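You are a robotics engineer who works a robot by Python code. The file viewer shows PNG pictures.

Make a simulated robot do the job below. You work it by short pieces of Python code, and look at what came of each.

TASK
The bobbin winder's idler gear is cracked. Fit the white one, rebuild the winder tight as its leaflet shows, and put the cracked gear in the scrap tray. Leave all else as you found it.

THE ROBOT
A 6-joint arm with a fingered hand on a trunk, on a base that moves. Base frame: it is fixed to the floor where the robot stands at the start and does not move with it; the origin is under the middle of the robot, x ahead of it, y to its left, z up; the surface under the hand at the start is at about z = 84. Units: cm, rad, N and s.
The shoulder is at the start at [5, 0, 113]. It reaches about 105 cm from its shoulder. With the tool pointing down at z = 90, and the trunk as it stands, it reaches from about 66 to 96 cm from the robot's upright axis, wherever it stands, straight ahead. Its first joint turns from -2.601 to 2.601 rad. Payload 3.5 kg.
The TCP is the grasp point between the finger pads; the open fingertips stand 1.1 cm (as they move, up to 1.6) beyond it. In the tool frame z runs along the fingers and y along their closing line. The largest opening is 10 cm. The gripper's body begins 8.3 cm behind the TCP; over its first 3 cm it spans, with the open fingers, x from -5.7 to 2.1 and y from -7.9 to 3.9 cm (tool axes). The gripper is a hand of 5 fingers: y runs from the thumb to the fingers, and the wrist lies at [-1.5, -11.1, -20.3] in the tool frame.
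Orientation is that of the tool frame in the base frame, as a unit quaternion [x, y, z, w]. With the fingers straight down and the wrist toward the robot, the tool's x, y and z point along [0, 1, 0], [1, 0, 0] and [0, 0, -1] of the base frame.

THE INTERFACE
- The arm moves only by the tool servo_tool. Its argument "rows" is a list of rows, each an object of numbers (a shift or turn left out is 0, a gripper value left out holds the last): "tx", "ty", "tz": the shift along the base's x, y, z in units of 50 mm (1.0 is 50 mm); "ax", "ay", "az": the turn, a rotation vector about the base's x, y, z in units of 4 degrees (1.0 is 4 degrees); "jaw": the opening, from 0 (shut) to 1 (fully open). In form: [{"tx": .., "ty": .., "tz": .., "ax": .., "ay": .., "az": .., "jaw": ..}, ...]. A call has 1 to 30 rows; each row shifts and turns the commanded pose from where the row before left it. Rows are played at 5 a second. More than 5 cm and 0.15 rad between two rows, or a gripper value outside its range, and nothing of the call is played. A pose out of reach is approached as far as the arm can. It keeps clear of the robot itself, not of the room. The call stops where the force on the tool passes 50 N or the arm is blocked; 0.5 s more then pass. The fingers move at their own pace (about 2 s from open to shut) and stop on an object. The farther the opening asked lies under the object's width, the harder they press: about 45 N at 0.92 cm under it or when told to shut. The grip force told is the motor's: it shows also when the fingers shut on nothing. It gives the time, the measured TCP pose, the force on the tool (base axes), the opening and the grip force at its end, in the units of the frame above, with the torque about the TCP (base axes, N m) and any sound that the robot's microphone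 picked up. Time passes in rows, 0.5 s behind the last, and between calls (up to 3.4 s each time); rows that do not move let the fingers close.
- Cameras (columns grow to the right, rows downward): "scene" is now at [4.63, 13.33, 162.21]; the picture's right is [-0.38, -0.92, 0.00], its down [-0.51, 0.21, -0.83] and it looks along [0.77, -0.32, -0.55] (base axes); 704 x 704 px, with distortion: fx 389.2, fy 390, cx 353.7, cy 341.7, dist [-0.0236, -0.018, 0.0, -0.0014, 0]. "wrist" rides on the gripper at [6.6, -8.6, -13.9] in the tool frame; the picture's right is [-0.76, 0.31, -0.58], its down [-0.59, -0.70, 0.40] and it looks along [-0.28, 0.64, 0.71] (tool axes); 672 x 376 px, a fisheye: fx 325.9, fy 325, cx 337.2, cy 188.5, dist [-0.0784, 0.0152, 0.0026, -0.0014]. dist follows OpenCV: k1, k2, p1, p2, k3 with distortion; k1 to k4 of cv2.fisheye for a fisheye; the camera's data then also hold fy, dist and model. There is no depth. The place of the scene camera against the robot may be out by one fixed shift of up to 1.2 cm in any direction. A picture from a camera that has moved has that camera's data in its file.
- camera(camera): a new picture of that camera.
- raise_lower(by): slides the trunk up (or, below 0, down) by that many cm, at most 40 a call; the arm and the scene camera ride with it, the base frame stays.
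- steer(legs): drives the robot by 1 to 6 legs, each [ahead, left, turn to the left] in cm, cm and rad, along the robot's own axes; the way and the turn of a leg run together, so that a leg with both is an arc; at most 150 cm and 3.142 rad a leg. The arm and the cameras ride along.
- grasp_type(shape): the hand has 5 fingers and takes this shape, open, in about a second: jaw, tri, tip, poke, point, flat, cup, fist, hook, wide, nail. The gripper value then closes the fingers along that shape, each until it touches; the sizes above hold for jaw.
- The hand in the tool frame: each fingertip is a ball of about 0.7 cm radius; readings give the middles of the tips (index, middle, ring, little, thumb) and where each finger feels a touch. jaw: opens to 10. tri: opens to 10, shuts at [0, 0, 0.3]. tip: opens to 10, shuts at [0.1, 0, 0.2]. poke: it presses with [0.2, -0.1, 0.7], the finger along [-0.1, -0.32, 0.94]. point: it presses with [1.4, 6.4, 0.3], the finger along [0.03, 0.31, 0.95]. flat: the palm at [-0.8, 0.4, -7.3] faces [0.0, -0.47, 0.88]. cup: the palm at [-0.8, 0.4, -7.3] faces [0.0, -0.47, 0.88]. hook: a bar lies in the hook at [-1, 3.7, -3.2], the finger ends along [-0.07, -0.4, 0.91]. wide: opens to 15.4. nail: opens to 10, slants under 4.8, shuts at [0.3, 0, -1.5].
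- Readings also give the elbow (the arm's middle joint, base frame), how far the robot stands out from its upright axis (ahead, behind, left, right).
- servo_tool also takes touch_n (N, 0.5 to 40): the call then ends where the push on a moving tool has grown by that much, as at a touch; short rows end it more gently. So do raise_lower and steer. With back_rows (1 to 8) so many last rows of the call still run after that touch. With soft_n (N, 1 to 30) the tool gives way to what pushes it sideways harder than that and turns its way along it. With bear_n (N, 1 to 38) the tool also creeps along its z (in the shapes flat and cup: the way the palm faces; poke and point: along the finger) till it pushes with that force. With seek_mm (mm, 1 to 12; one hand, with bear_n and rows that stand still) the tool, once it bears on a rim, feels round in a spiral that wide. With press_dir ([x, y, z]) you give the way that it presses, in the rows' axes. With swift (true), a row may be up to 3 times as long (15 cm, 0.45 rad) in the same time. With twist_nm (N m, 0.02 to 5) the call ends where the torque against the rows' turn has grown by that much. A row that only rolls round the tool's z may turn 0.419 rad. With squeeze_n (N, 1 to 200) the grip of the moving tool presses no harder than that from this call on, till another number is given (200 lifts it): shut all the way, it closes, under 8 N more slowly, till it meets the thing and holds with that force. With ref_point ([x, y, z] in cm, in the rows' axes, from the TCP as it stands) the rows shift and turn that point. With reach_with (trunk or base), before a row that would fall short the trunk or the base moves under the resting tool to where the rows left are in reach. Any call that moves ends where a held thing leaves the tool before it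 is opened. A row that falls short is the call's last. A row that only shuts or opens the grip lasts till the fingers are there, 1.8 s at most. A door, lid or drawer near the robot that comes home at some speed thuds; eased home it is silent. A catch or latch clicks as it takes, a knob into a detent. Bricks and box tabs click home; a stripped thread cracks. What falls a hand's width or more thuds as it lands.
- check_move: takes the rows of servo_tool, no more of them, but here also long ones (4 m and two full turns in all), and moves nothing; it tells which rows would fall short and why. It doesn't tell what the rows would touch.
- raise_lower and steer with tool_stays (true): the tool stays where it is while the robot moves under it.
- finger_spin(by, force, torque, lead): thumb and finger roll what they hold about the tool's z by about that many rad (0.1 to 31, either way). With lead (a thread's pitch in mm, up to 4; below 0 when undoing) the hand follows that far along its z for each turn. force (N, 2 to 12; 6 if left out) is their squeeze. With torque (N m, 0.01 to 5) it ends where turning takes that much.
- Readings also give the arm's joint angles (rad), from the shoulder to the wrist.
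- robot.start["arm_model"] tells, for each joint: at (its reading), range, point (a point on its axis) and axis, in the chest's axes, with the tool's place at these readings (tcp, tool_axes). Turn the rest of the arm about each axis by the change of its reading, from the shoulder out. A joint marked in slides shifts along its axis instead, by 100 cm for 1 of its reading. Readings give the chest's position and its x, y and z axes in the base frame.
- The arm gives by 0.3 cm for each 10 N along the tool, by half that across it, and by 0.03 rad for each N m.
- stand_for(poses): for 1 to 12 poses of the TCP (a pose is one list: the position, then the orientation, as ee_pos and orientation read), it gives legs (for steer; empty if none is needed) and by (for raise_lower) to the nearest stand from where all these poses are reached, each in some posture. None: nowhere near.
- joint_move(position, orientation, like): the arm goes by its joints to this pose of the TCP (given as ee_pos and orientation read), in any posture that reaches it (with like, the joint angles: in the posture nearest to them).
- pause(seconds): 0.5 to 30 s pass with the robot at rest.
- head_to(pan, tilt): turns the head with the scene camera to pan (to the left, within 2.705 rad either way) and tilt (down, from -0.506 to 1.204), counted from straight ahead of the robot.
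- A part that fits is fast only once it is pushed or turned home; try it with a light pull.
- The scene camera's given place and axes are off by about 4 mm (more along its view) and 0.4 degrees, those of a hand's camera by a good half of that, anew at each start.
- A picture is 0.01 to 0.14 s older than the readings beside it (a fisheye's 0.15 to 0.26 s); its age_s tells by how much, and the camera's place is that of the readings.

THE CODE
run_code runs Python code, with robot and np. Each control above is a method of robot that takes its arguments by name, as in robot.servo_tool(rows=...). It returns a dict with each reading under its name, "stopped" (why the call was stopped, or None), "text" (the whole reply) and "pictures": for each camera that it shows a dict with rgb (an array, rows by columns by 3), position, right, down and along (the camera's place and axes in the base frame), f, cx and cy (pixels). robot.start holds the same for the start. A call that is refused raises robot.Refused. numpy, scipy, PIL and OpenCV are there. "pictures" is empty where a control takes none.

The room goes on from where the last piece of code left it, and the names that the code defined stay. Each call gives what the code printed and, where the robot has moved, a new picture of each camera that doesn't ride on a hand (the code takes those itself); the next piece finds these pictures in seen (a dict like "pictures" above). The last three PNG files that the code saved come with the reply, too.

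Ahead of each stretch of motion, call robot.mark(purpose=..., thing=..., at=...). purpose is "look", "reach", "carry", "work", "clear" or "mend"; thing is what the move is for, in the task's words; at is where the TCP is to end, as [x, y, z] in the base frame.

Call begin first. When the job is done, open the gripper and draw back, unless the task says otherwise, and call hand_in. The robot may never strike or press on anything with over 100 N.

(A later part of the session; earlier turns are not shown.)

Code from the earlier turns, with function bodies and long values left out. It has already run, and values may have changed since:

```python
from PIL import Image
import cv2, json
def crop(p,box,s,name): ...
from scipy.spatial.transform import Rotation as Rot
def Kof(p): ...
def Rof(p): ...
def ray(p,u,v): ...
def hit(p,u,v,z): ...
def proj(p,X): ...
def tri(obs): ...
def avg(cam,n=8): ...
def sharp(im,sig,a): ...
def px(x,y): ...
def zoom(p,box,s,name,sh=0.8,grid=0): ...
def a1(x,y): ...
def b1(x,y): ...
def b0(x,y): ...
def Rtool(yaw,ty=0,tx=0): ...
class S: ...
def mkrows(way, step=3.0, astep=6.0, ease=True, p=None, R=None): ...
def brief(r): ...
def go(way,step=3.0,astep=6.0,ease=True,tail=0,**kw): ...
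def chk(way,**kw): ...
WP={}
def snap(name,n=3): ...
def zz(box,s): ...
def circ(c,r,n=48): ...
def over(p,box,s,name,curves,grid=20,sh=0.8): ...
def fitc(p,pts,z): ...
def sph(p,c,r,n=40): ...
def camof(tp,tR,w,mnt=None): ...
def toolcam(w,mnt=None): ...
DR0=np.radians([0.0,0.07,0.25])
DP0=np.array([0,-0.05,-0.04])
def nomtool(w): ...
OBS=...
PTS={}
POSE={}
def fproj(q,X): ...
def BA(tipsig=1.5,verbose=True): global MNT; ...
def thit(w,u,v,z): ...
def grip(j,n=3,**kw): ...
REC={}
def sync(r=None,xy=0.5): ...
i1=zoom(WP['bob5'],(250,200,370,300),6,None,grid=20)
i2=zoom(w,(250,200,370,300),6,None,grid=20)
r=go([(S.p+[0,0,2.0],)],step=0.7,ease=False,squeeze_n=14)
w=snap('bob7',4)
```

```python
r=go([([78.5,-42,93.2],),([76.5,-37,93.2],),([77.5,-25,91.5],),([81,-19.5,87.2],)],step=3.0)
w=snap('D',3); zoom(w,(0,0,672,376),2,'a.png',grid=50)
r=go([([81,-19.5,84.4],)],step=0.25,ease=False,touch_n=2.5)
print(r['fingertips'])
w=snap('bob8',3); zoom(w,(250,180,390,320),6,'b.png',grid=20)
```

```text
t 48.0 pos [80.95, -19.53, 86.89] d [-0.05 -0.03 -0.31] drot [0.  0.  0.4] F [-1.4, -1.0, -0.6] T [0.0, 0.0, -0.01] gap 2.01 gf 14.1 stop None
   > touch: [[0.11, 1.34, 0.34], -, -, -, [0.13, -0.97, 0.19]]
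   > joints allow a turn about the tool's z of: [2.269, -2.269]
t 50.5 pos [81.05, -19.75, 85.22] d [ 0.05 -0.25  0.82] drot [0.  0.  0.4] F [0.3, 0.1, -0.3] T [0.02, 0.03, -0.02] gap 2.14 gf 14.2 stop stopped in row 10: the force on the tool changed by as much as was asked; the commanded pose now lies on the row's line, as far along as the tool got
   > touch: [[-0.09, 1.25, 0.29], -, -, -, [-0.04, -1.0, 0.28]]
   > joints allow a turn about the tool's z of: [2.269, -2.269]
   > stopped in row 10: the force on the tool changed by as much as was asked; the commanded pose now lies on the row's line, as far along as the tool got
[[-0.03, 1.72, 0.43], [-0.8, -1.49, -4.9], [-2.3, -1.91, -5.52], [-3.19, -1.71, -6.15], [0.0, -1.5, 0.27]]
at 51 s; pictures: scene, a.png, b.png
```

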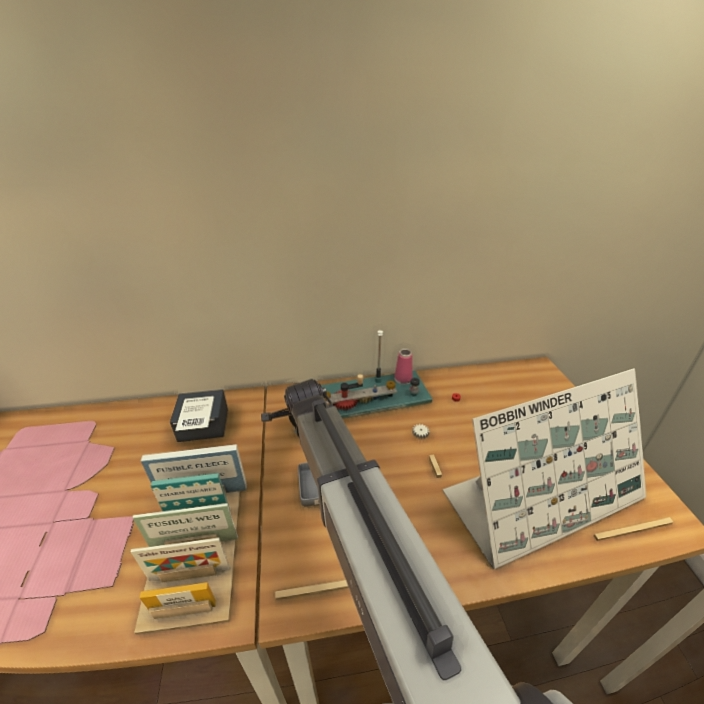

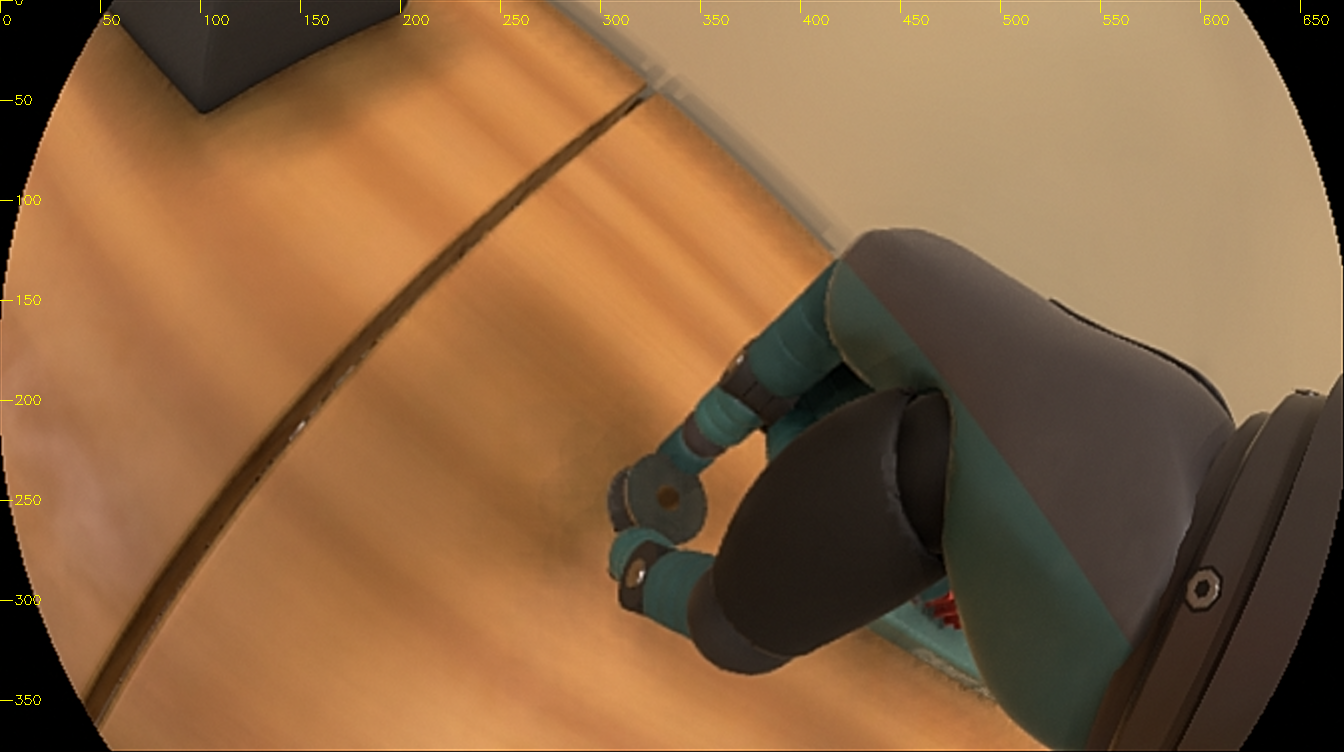

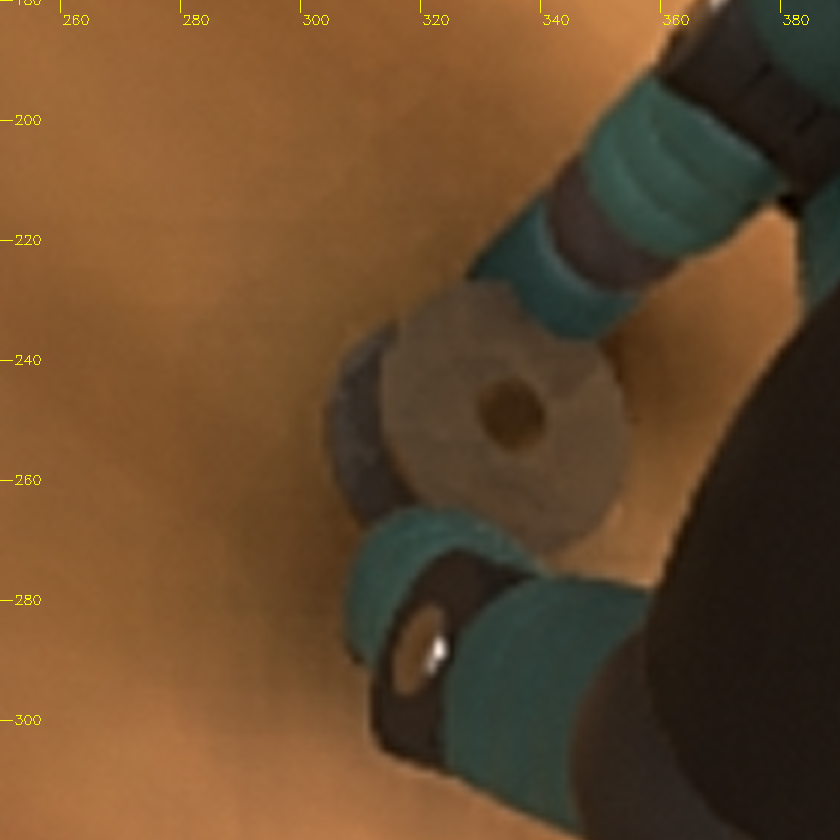

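```python
# bake the old offsets into the stored pictures, and track the true commanded pose from now on
for n,w in WP.items():
    w['cp']=w['cp']+(DP0 if n in('A','B','B2','C','bob0','bob1') else np.array([0.05,-0.09,-0.13])); w['cR']=Rot.from_rotvec(DR0).as_matrix()@w['cR']
    if n in('bob2','bob8','bob3'): w['free']=False
DR0=np.zeros(3);DP0=np.zeros(3)
S.p=np.array([81.04,-19.62,85.22]);S.R=Rtool(-9+0.37)
def trim(r=None,g=0.35):
    r=r or S.last
    S.p=S.p+g*(np.array(r['ee_pos'])-S.p)
    S.R=Rot.from_rotvec(g*Rot.from_matrix(Rot.from_quat(r['orientation']).as_matrix()@S.R.T).as_rotvec()).as_matrix()@S.R
REC['bobpark']=(S.p.copy(),S.R.copy())
robot.mark(purpose="clear",thing="bobbin",at=[81,-19.6,89])
r=grip(0.36,n=0)
w=snap('bob9',3)
robot.mark(purpose="reach",thing="crank",at=[84.95,-34.25,92.1])
RC=Rtool(-9.8,-10)
r=go([(S.p+[0,0,3.5],),([82.5,-23.5,94.5],Rtool(-9.3,-4)),([84.3,-30,97],RC),([84.95,-34.1,95.8],RC)],step=2.8); trim()
w=snap('E',4); zoom(w,(0,0,672,376),2,'a.png',grid=50);zoom(w,(200,150,400,330),7,'b.png',grid=20)
print(r['fingertips'])
```

```text
t 52.0 pos [81.01, -19.7, 85.23] d [-0.03 -0.08  0.01] drot [0.   0.   0.03] F [0.5, -0.7, 0.1] T [0.03, 0.01, 0.03] gap 3.98 gf 0.1 stop None
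   > mean force: [0.16, 0.02, 0.24]
   > joints allow a turn about the tool's z of: [2.269, -2.269]
[[-0.06, 2.43, 0.41], [-0.78, -1.25, -3.77], [-2.32, -1.79, -4.49], [-3.29, -1.68, -5.22], [-0.01, -2.61, 0.2]]
t 54.5 pos [84.78, -34.05, 95.75] d [-0.17  0.05 -0.05] drot [ 0.05 -0.22 -0.11] F [0.5, 0.1, -0.2] T [-0.02, -0.02, 0.01] gap 3.98 gf 0.0 stop None
   > joints allow a turn about the tool's z of: [1.745, -1.396]
[[-0.06, 2.43, 0.41], [-0.91, -1.09, -3.29], [-2.54, -1.7, -4.13], [-3.36, -1.57, -4.92], [-0.01, -2.61, 0.2]]
at 55 s; pictures: scene, a.png, b.png
```

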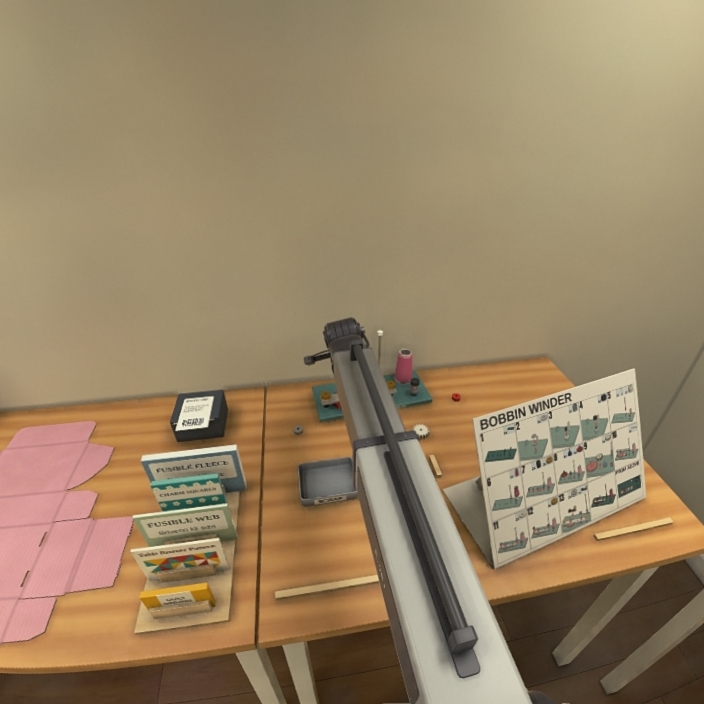

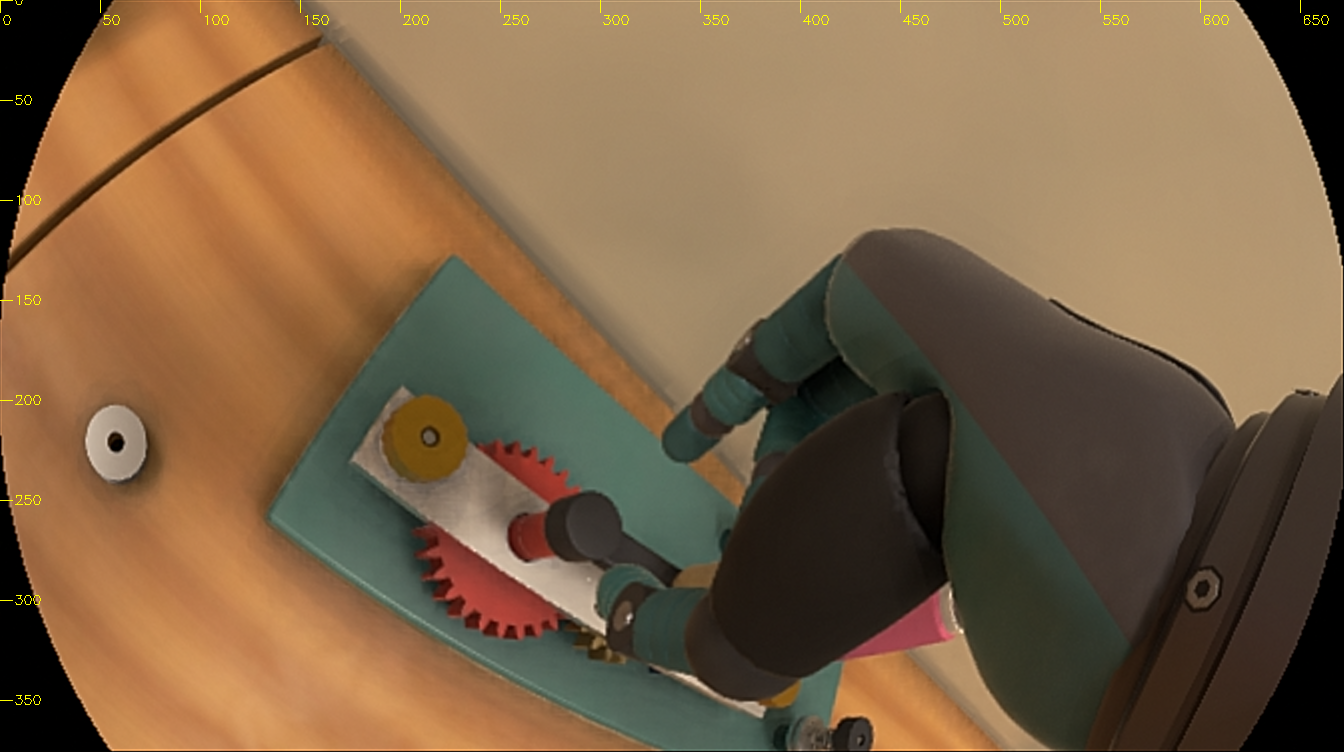

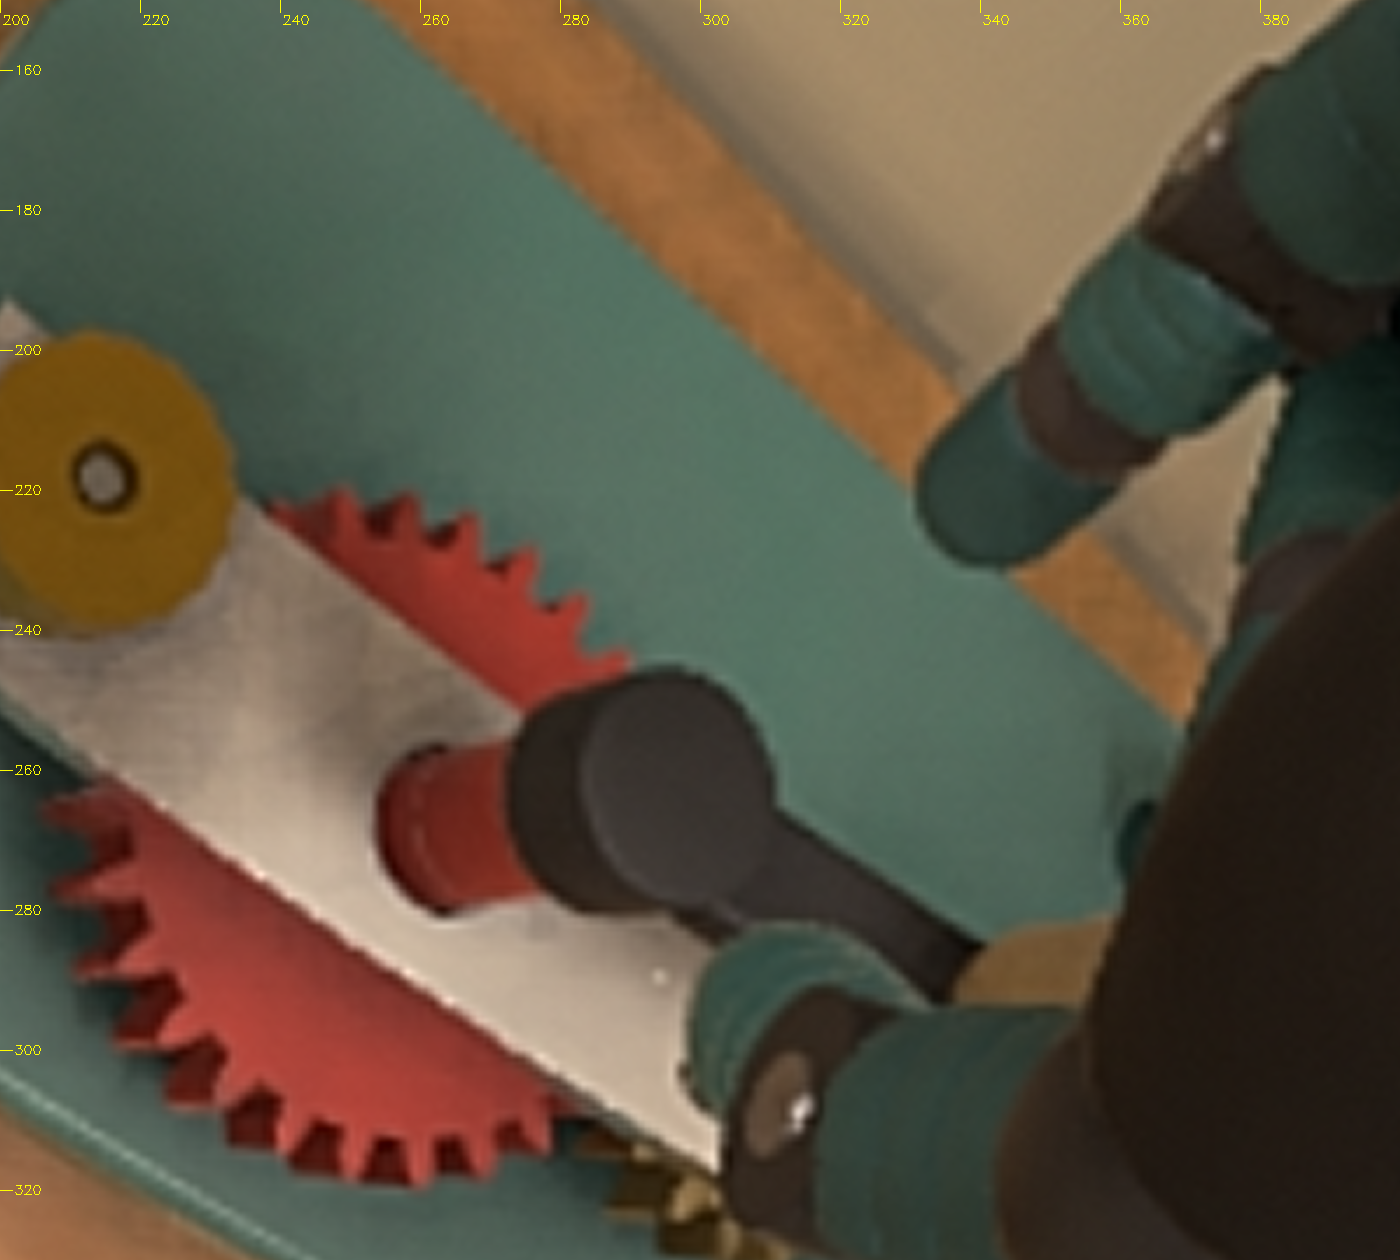

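```python
zE=zz((200,150),7)
OBS['E']=dict(nutL=zE(105,477),stud=zE(101,478),hub=zE(678,786),BL=(226.7,127),FL=(133.5,257),brFL=(174.5,229.5),ten=(430.5,369.7))
BA()
E=POSE['E']
h=PTS['hub']
over(E,np.array((240,225,330,305)),12,'a.png',[circ(h,1.08),circ(h-[0,0,1.2],1.08),circ([h[0],h[1],88.45],0.8)],grid=10)
print('bobbin parked',hit(E,58,221,85.2))
```

```text
mount [0.07 0.09 0.09] [0.23 0.03 0.05]
A [-0.06 -0.01 -0.02] [ 0.03  0.02 -0.06] rms 0.52 worst FL 1.38
B [0.   0.02 0.02] [-0.02  0.    0.  ] rms 0.19 worst BL 0.53
C [ 0.03 -0.01 -0.  ] [ 0.   -0.    0.05] rms 0.26 worst brFL 0.70
E [ 0.02 -0.01  0.01] [-0.01  0.01 -0.01] rms 0.24 worst brFL 0.52
BL [ 95.32 -27.82  85.87]
FL [ 81.67 -25.74  85.75]
bob [ 83.48 -43.01  90.25]
brFL [ 84.27 -27.3   88.48]
hole [ 84.05 -39.77  88.52]
hub [ 84.84 -34.25  92.49]
knob [ 84.12 -38.69  94.8 ]
nutL [ 85.6  -28.99  90.43]
spin [ 83.53 -43.03  90.49]
stud [ 85.6  -28.98  90.32]
ten [ 80.45 -53.97  91.41]
bobbin parked [ 80.9  -19.45  85.2 ]
at 55 s; pictures: a.png
```

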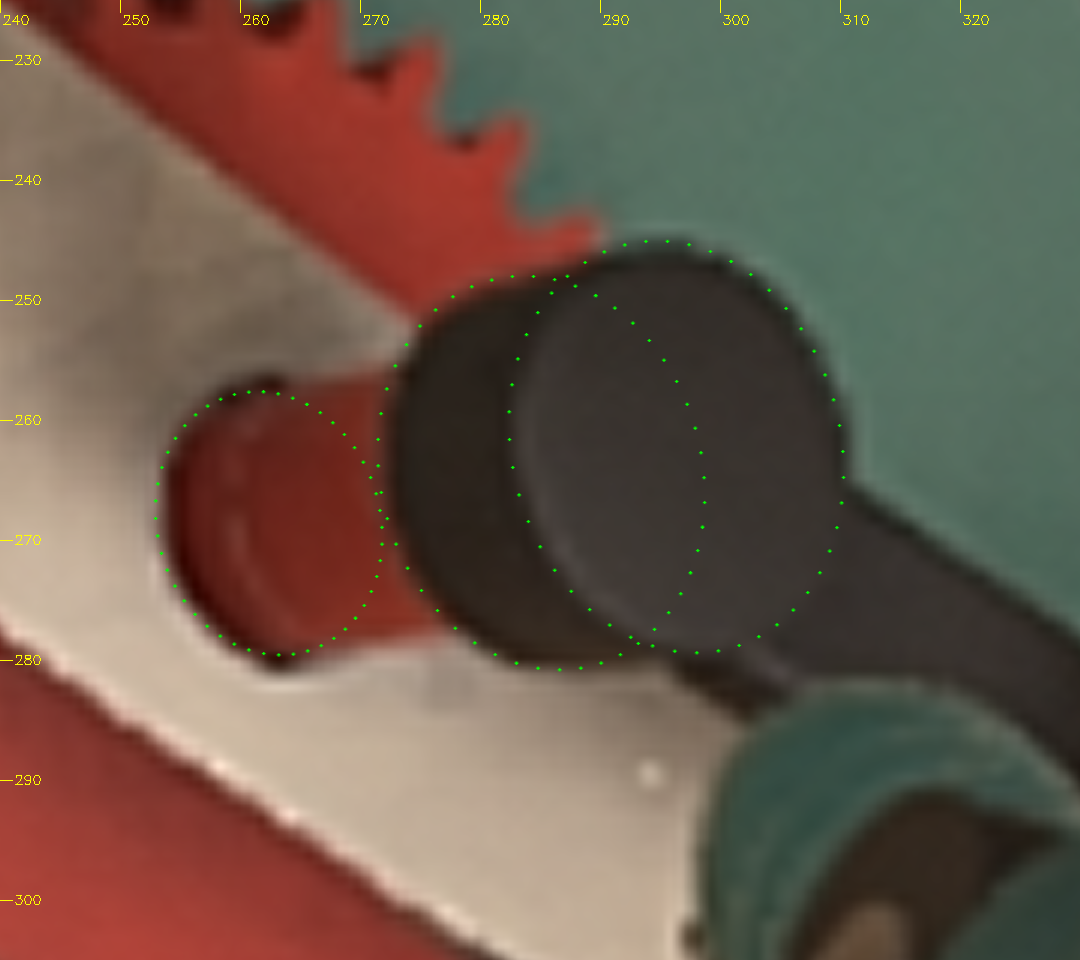

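```python
tgt=np.array([84.84,-34.25,91.93])-RC@np.array([0,-0.05,0.3])
r=go([(tgt,RC)],step=1.0,touch_n=4)
w=snap('cr0',4)
if not r['stopped']:
    trim()
    r=grip(0.0,n=2,squeeze_n=25)
    w=snap('cr1',4)
    i1=zoom(WP['cr0'],(270,190,390,320),6,None,grid=20);i2=zoom(w,(270,190,390,320),6,None,grid=20)
    Image.fromarray(np.hstack([i1,i2])).save('a.png')
```

```text
t 56.4 pos [85.1, -34.2, 92.17] d [ 0.2   0.01 -0.06] drot [ 0.05 -0.22 -0.11] F [0.1, 0.5, 0.1] T [-0.02, 0.0, 0.02] gap 3.98 gf 0.1 stop None
   > joints allow a turn about the tool's z of: [1.745, -1.571]
t 58.9 pos [85.13, -34.22, 92.16] d [ 0.16 -0.02 -0.05] drot [ 0.03 -0.14 -0.07] F [2.1, 0.7, -0.5] T [0.02, -0.03, 0.02] gap 1.45 gf 12.3 stop None
   > mean force: [0.52, 0.4, 0.06]
   > touch: [[-0.11, 1.09, 0.3], -, -, -, [-0.05, -1.06, 0.06]]
   > joints allow a turn about the tool's z of: [1.745, -1.571]
[[0.07, 1.37, 0.32], [-0.77, -1.7, -4.75], [-2.31, -2.09, -5.19], [-3.12, -1.73, -6.21], [0.05, -1.5, 0.18]]
at 59 s; pictures: scene, a.png
```

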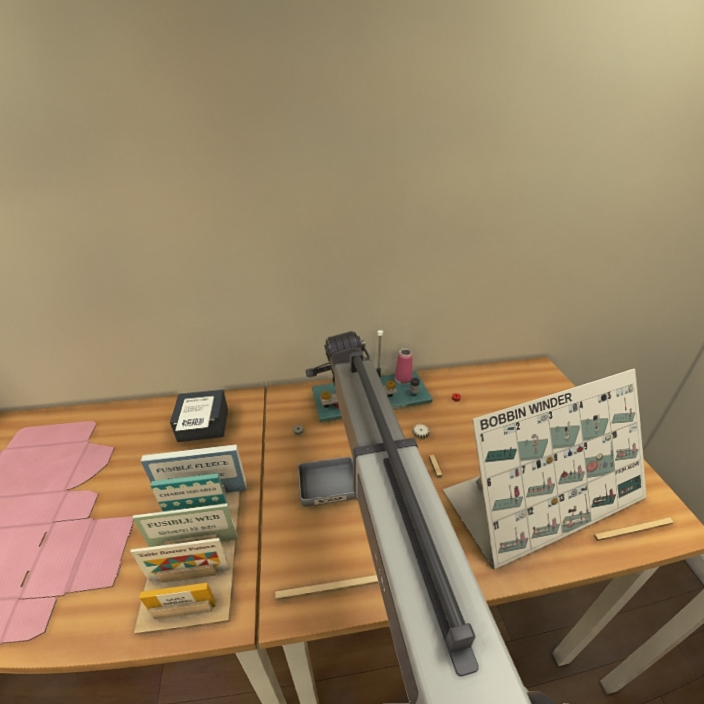

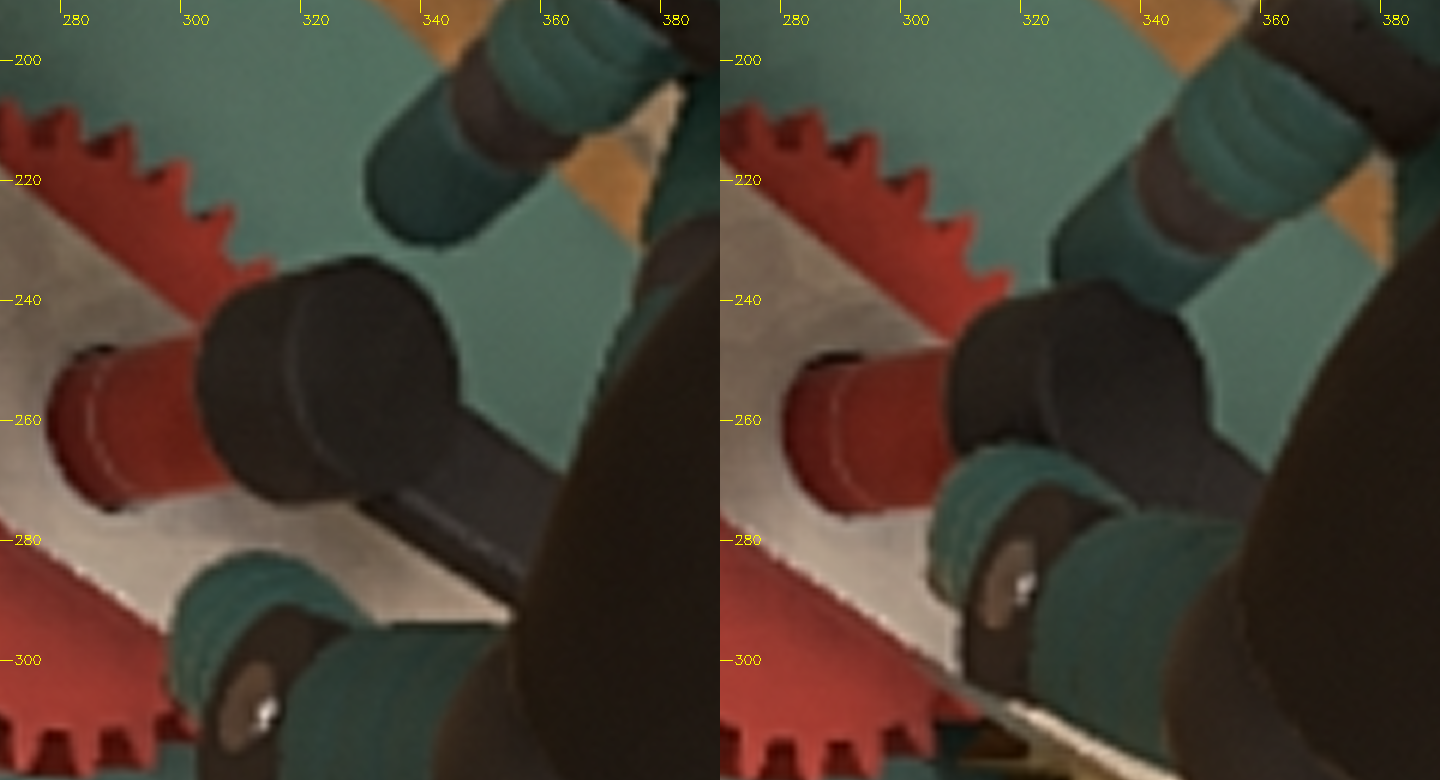

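```python
def gray(w): return cv2.cvtColor(w['rgbf'].astype(np.float32),cv2.COLOR_RGB2GRAY)
def flow(wa,wb,pts,win=21,guess=None):
    ga=np.clip(gray(wa)*1.0,0,255).astype(np.uint8);gb=gray(wb); gb=np.clip(gb*ga.mean()/gb.mean(),0,255).astype(np.uint8)
    p=np.float32(pts).reshape(-1,1,2); g=p.copy() if guess is None else np.float32(guess).reshape(-1,1,2).copy()
    q,st,er=cv2.calcOpticalFlowPyrLK(ga,gb,p,g,winSize=(win,win),maxLevel=1,flags=cv2.OPTFLOW_USE_INITIAL_FLOW,criteria=(3,50,0.001))
    return q.reshape(-1,2)
q0=camof(*nomtool(WP['cr0']),WP['cr0'])
X=np.array([PTS[k] for k in ('BL','FL','brFL','stud')]+[[80.9,-19.45,85.2],hit(E,163,18,84.2)])
uv=fproj(q0,X);print(uv)
print(flow(WP['cr0'],WP['cr1'],uv)-uv)
im=np.abs(WP['cr1']['rgbf']-WP['cr0']['rgbf'])*4
Image.fromarray(cv2.resize(np.clip(im,0,255).astype(np.uint8),None,fx=2,fy=2)).save('a.png')
zoom(WP['cr1'],(0,0,672,376),2,'b.png',grid=50)
```

```text
[[245.57 107.27]
 [139.05 251.53]
 [190.19 217.01]
 [238.43 203.58]
 [ 51.13 208.32]
 [174.81  -5.73]]
[[ 1.5  -0.6 ]
 [ 0.91  1.13]
 [ 1.44  0.59]
 [ 2.34  0.46]
 [-0.27  0.56]
 [ 0.02 -0.37]]
at 59 s; pictures: a.png, b.png
```

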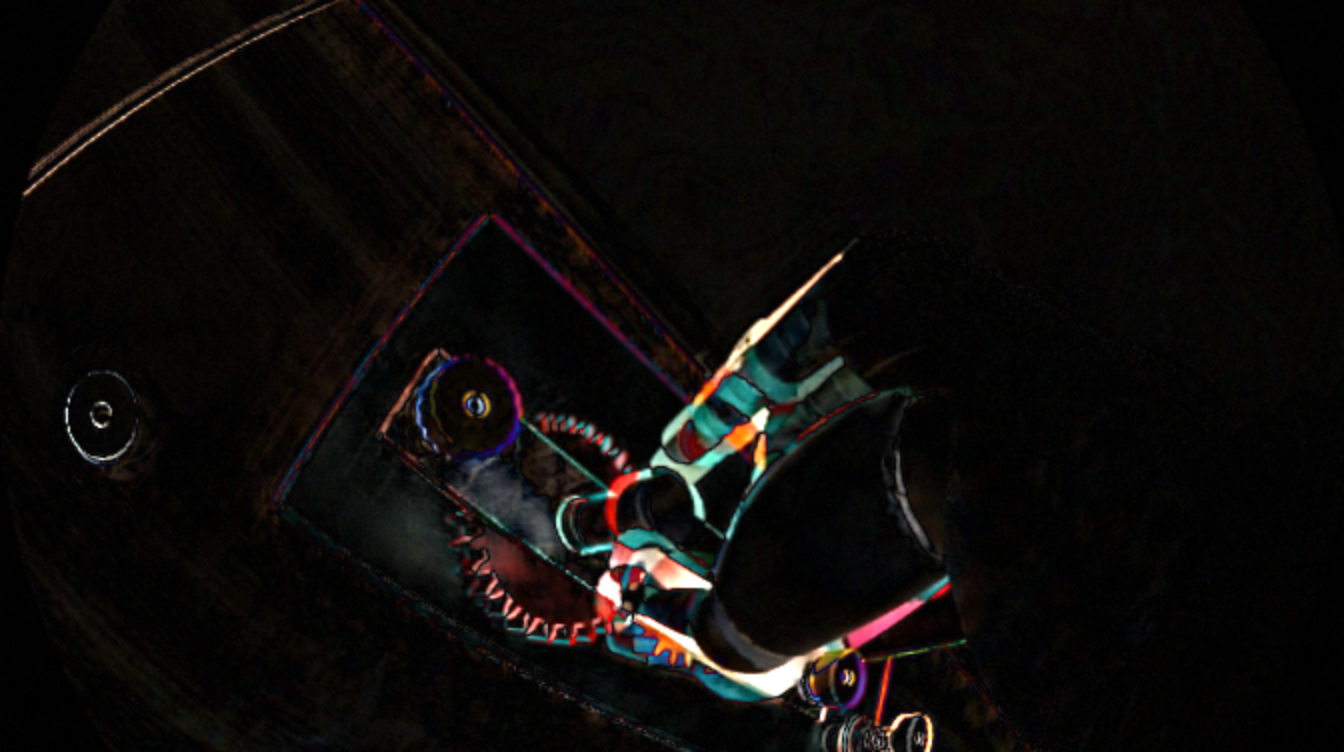

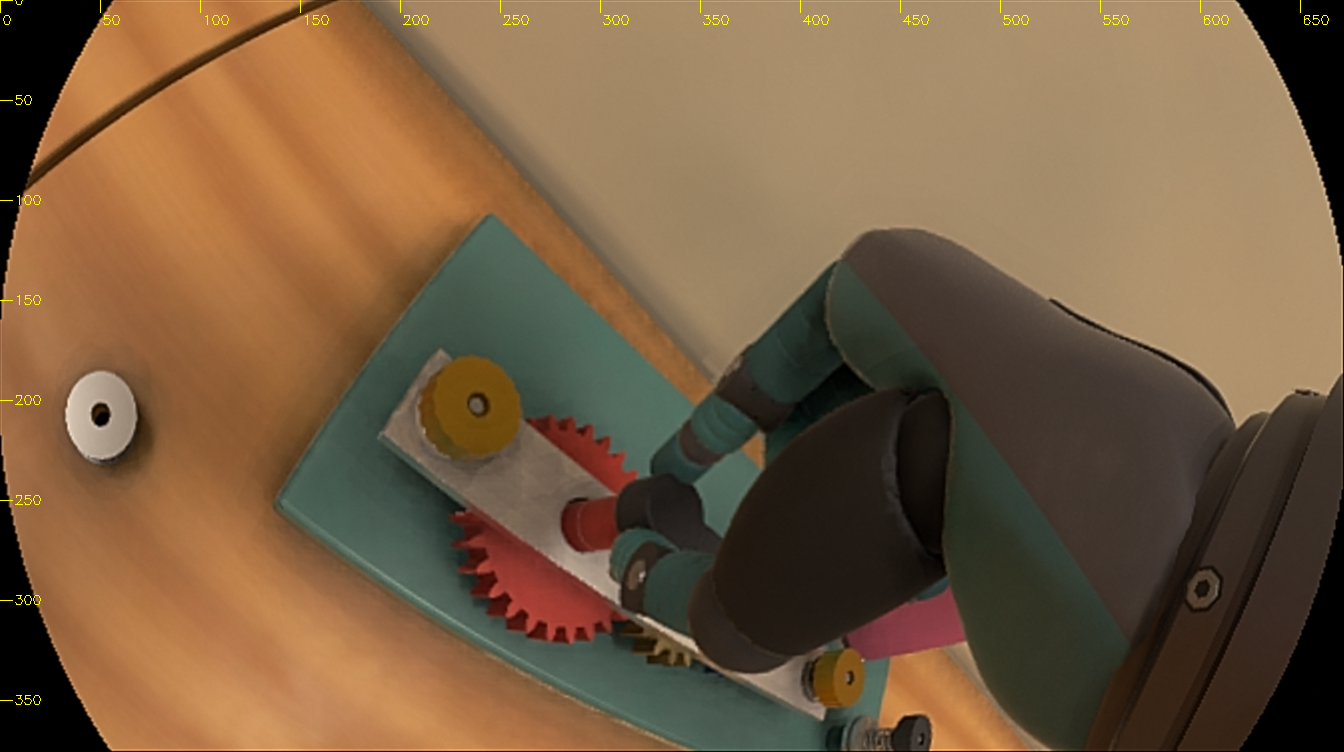

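```python
REC['crank']=(S.p.copy(),S.R.copy())
robot.mark(purpose="work",thing="crank",at=list(S.p+[0,0,2]))
r=go([(S.p+[0,0,0.45],)],step=0.15,ease=False,tail=3)
print(r['fingertips'])
w=snap('cr2',4)
i1=zoom(WP['cr1'],(270,190,390,320),6,None,grid=20);i2=zoom(w,(270,190,390,320),6,None,grid=20)
Image.fromarray(np.hstack([i1,i2])).save('a.png')
```

```text
t 60.4 pos [85.01, -34.06, 92.43] d [ 0.04  0.14 -0.23] drot [ 0.05  0.02 -0.09] F [1.6, 1.6, -4.8] T [0.0, 0.05, 0.04] gap 1.39 gf 24.8 stop None
   > mean force: [1.17, 2.22, -4.57]
   > touch: [[-0.01, 1.06, 0.22], -, -, -, [0.02, -1.02, 0.26]]
   > joints allow a turn about the tool's z of: [1.745, -1.571]
[[0.07, 1.37, 0.32], [-0.79, -1.65, -5.04], [-2.3, -2.03, -5.5], [-3.27, -1.73, -6.34], [0.11, -1.37, 0.24]]
at 60 s; pictures: scene, a.png
```

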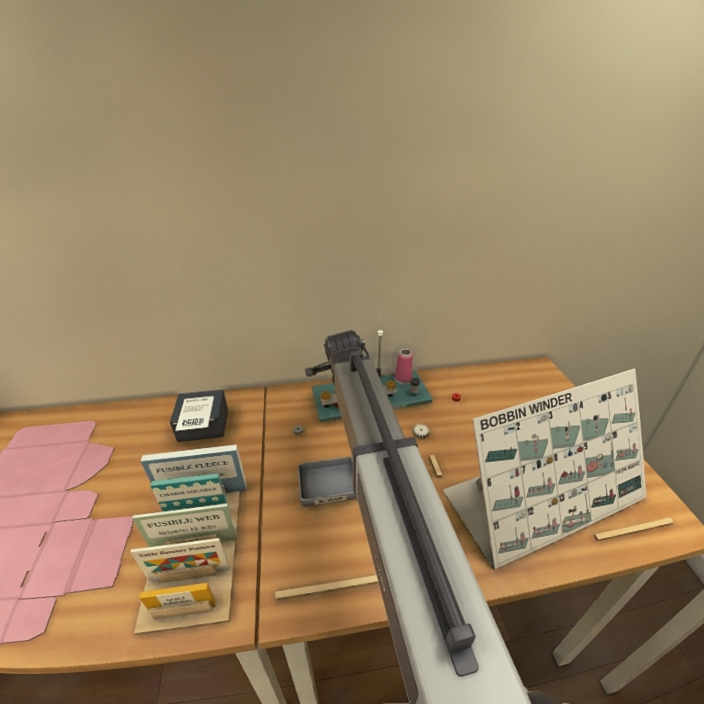

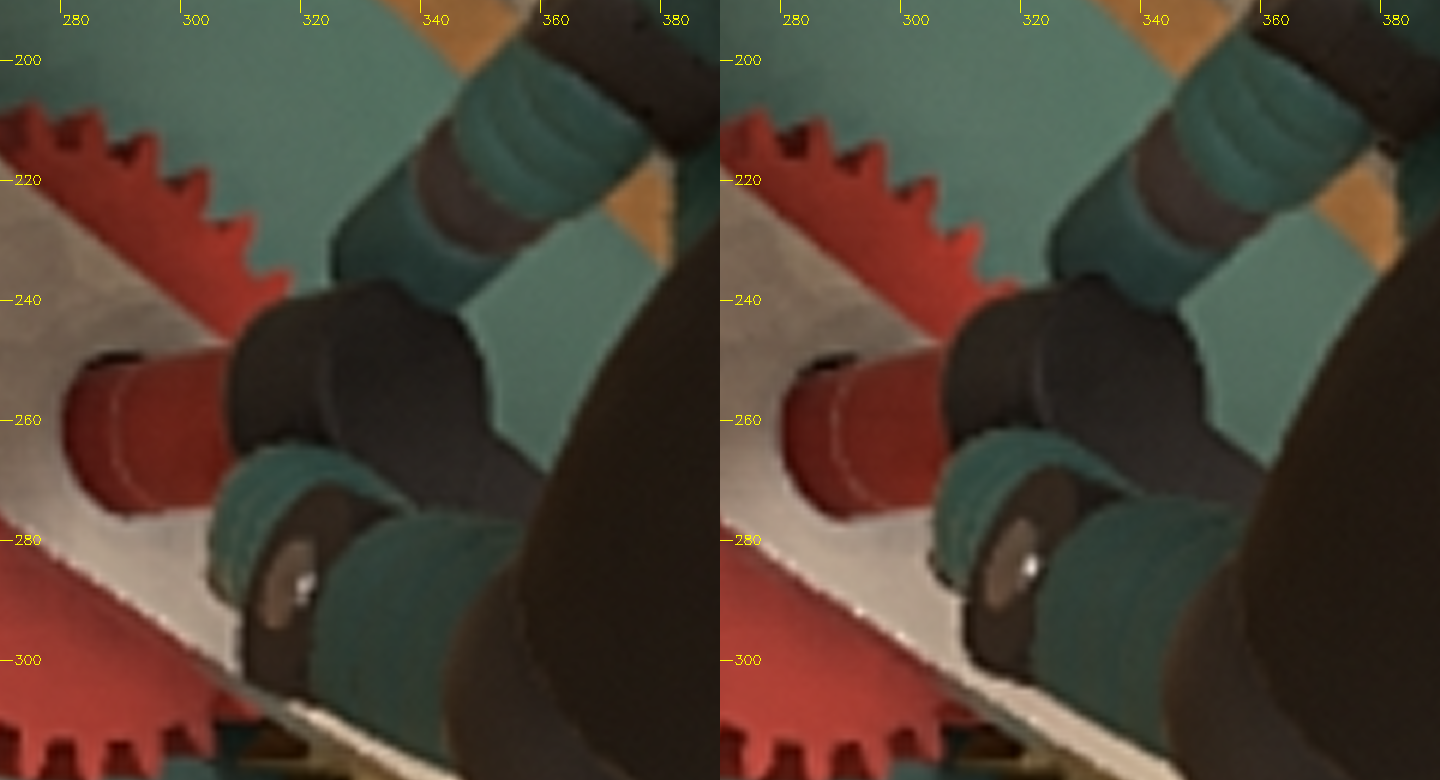

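```python
r=go([(S.p+[0.03,0.08,0.3],)],step=0.15,ease=False,tail=3)
print(r['fingertips'])
w=snap('cr3',4)
zoom(w,(100,90,480,376),3.5,'a.png',grid=20)
```

```text
t 61.7 pos [84.98, -34.07, 92.63] d [-0.02  0.05 -0.33] drot [ 0.03 -0.14 -0.  ] F [1.6, 1.7, -8.2] T [0.03, -0.04, 0.01] gap 1.31 gf 24.8 stop None
   > mean force: [1.86, 2.58, -9.48]
   > touch: [[-0.08, 1.12, 0.28], -, -, -, [0.1, -1.03, 0.31]]
   > joints allow a turn about the tool's z of: [1.745, -1.571]
[[0.07, 1.37, 0.32], [-0.79, -1.65, -5.04], [-2.3, -2.03, -5.5], [-3.27, -1.73, -6.34], [0.14, -1.5, 0.16]]
at 62 s; pictures: scene, a.png
```

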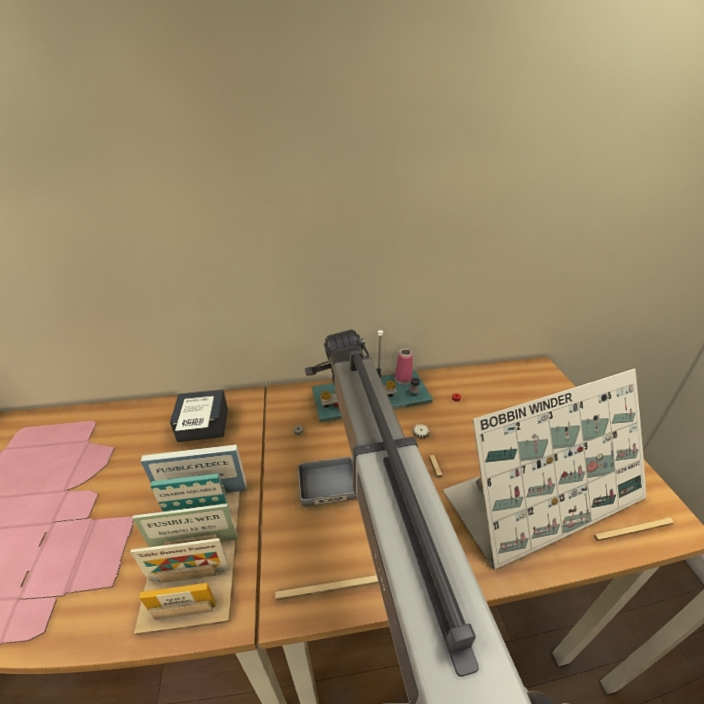

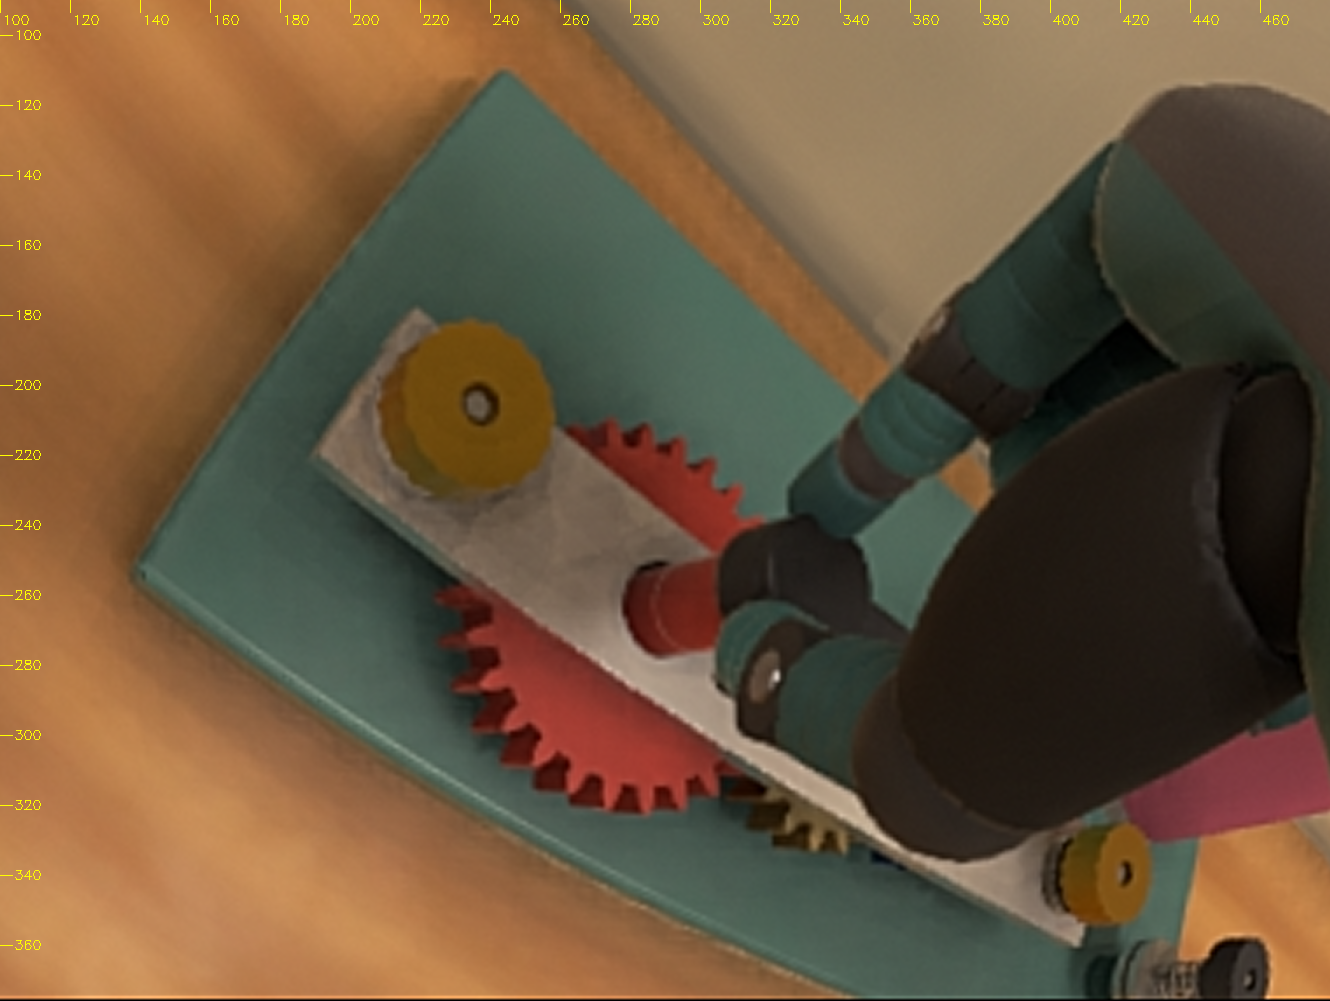

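```python
r=go([(S.p+[0.05,0.08,0.22],)],step=0.12,ease=False,tail=3)
print(r['fingertips'])
w=snap('cr4',4)
zoom(w,(100,90,480,376),3.5,'a.png',grid=20)
```

```text
t 62.7 pos [85.03, -34.03, 93.1] d [-0.02  0.01 -0.08] drot [ 0.03 -0.14 -0.07] F [-0.5, -0.4, 0.5] T [-0.01, 0.01, -0.03] gap 0.01 gf 9.5 stop stopped in row 3: the held thing left the tool; the commanded pose is now the measured one
   > joints allow a turn about the tool's z of: [1.745, -1.571]
   > heard: pop
   > stopped in row 3: the held thing left the tool; the commanded pose is now the measured one
[[0.19, 0.55, 0.07], [-0.86, -1.23, -3.5], [-2.39, -1.69, -4.13], [-3.35, -1.65, -4.86], [0.09, -0.73, 0.43]]
at 63 s; pictures: scene, a.png
```

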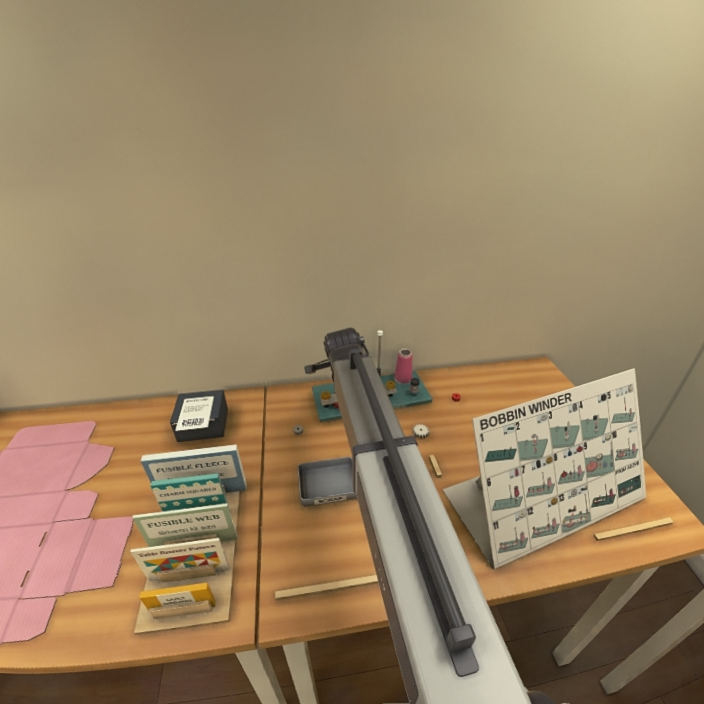

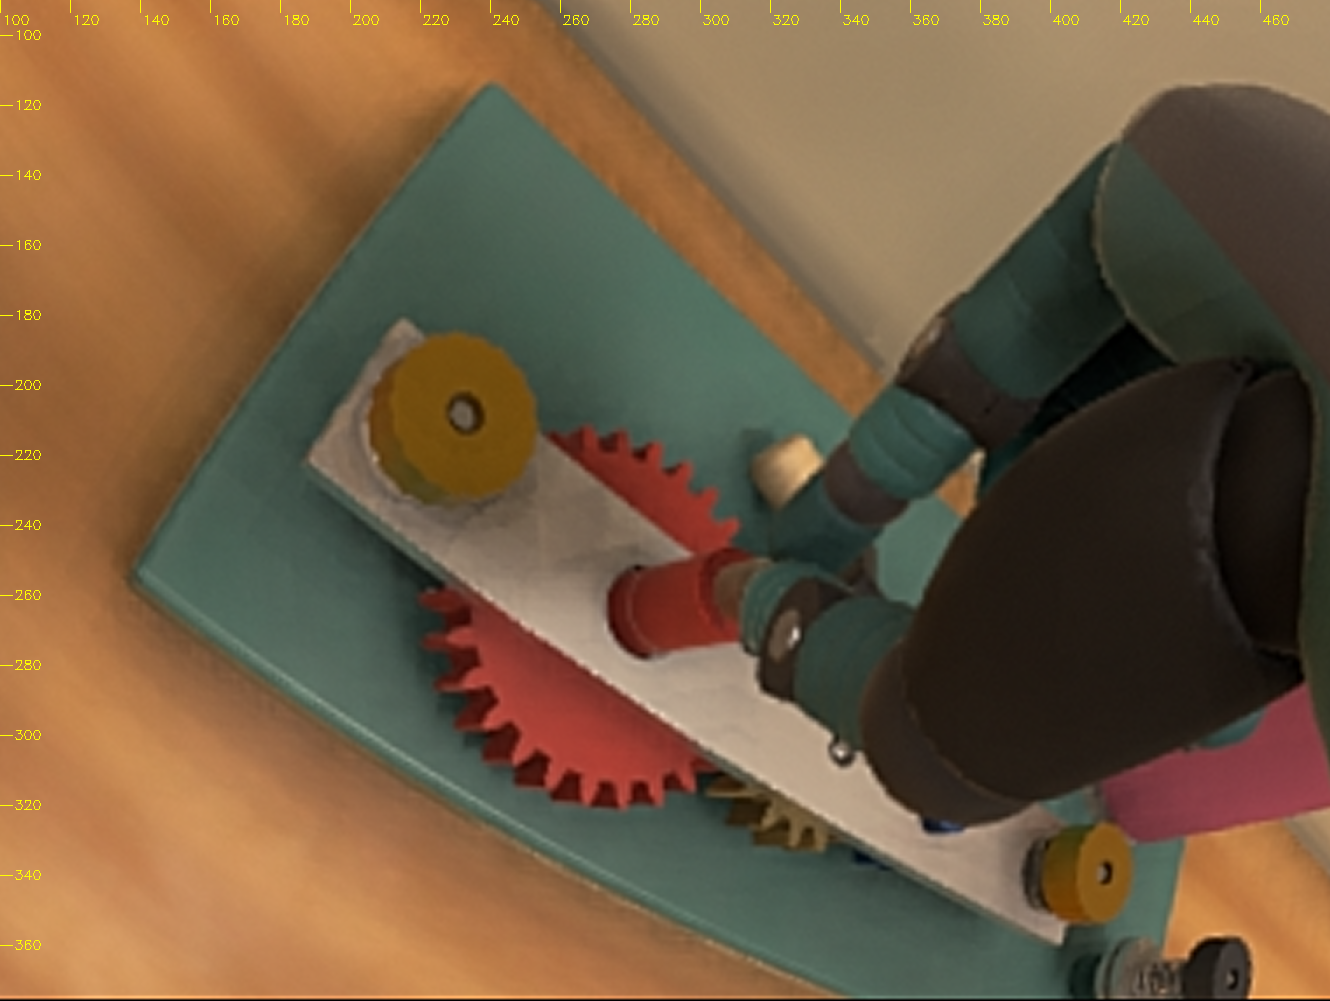

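```python
S.p=np.array([85.04,-34.03,93.12])
robot.mark(purpose="mend",thing="crank",at=[86,-39.5,97.5])
r=go([([85,-34.5,95.5],RC,0.45),([85.5,-39.5,97.5],Rtool(-9),0.45)],step=2.2); trim()
w=snap('F',4); zoom(w,(0,0,672,376),2,'a.png',grid=50);zoom(w,(180,130,380,310),7,'b.png',grid=20)
```

```text
t 64.4 pos [85.35, -39.6, 97.61] d [-0.15 -0.1   0.11] drot [-0.01 -0.16 -0.01] F [1.4, 1.1, 0.4] T [0.01, -0.03, 0.01] gap 4.45 gf 0.1 stop None
   > joints allow a turn about the tool's z of: [1.745, -1.047]
at 64 s; pictures: scene, a.png, b.png
```

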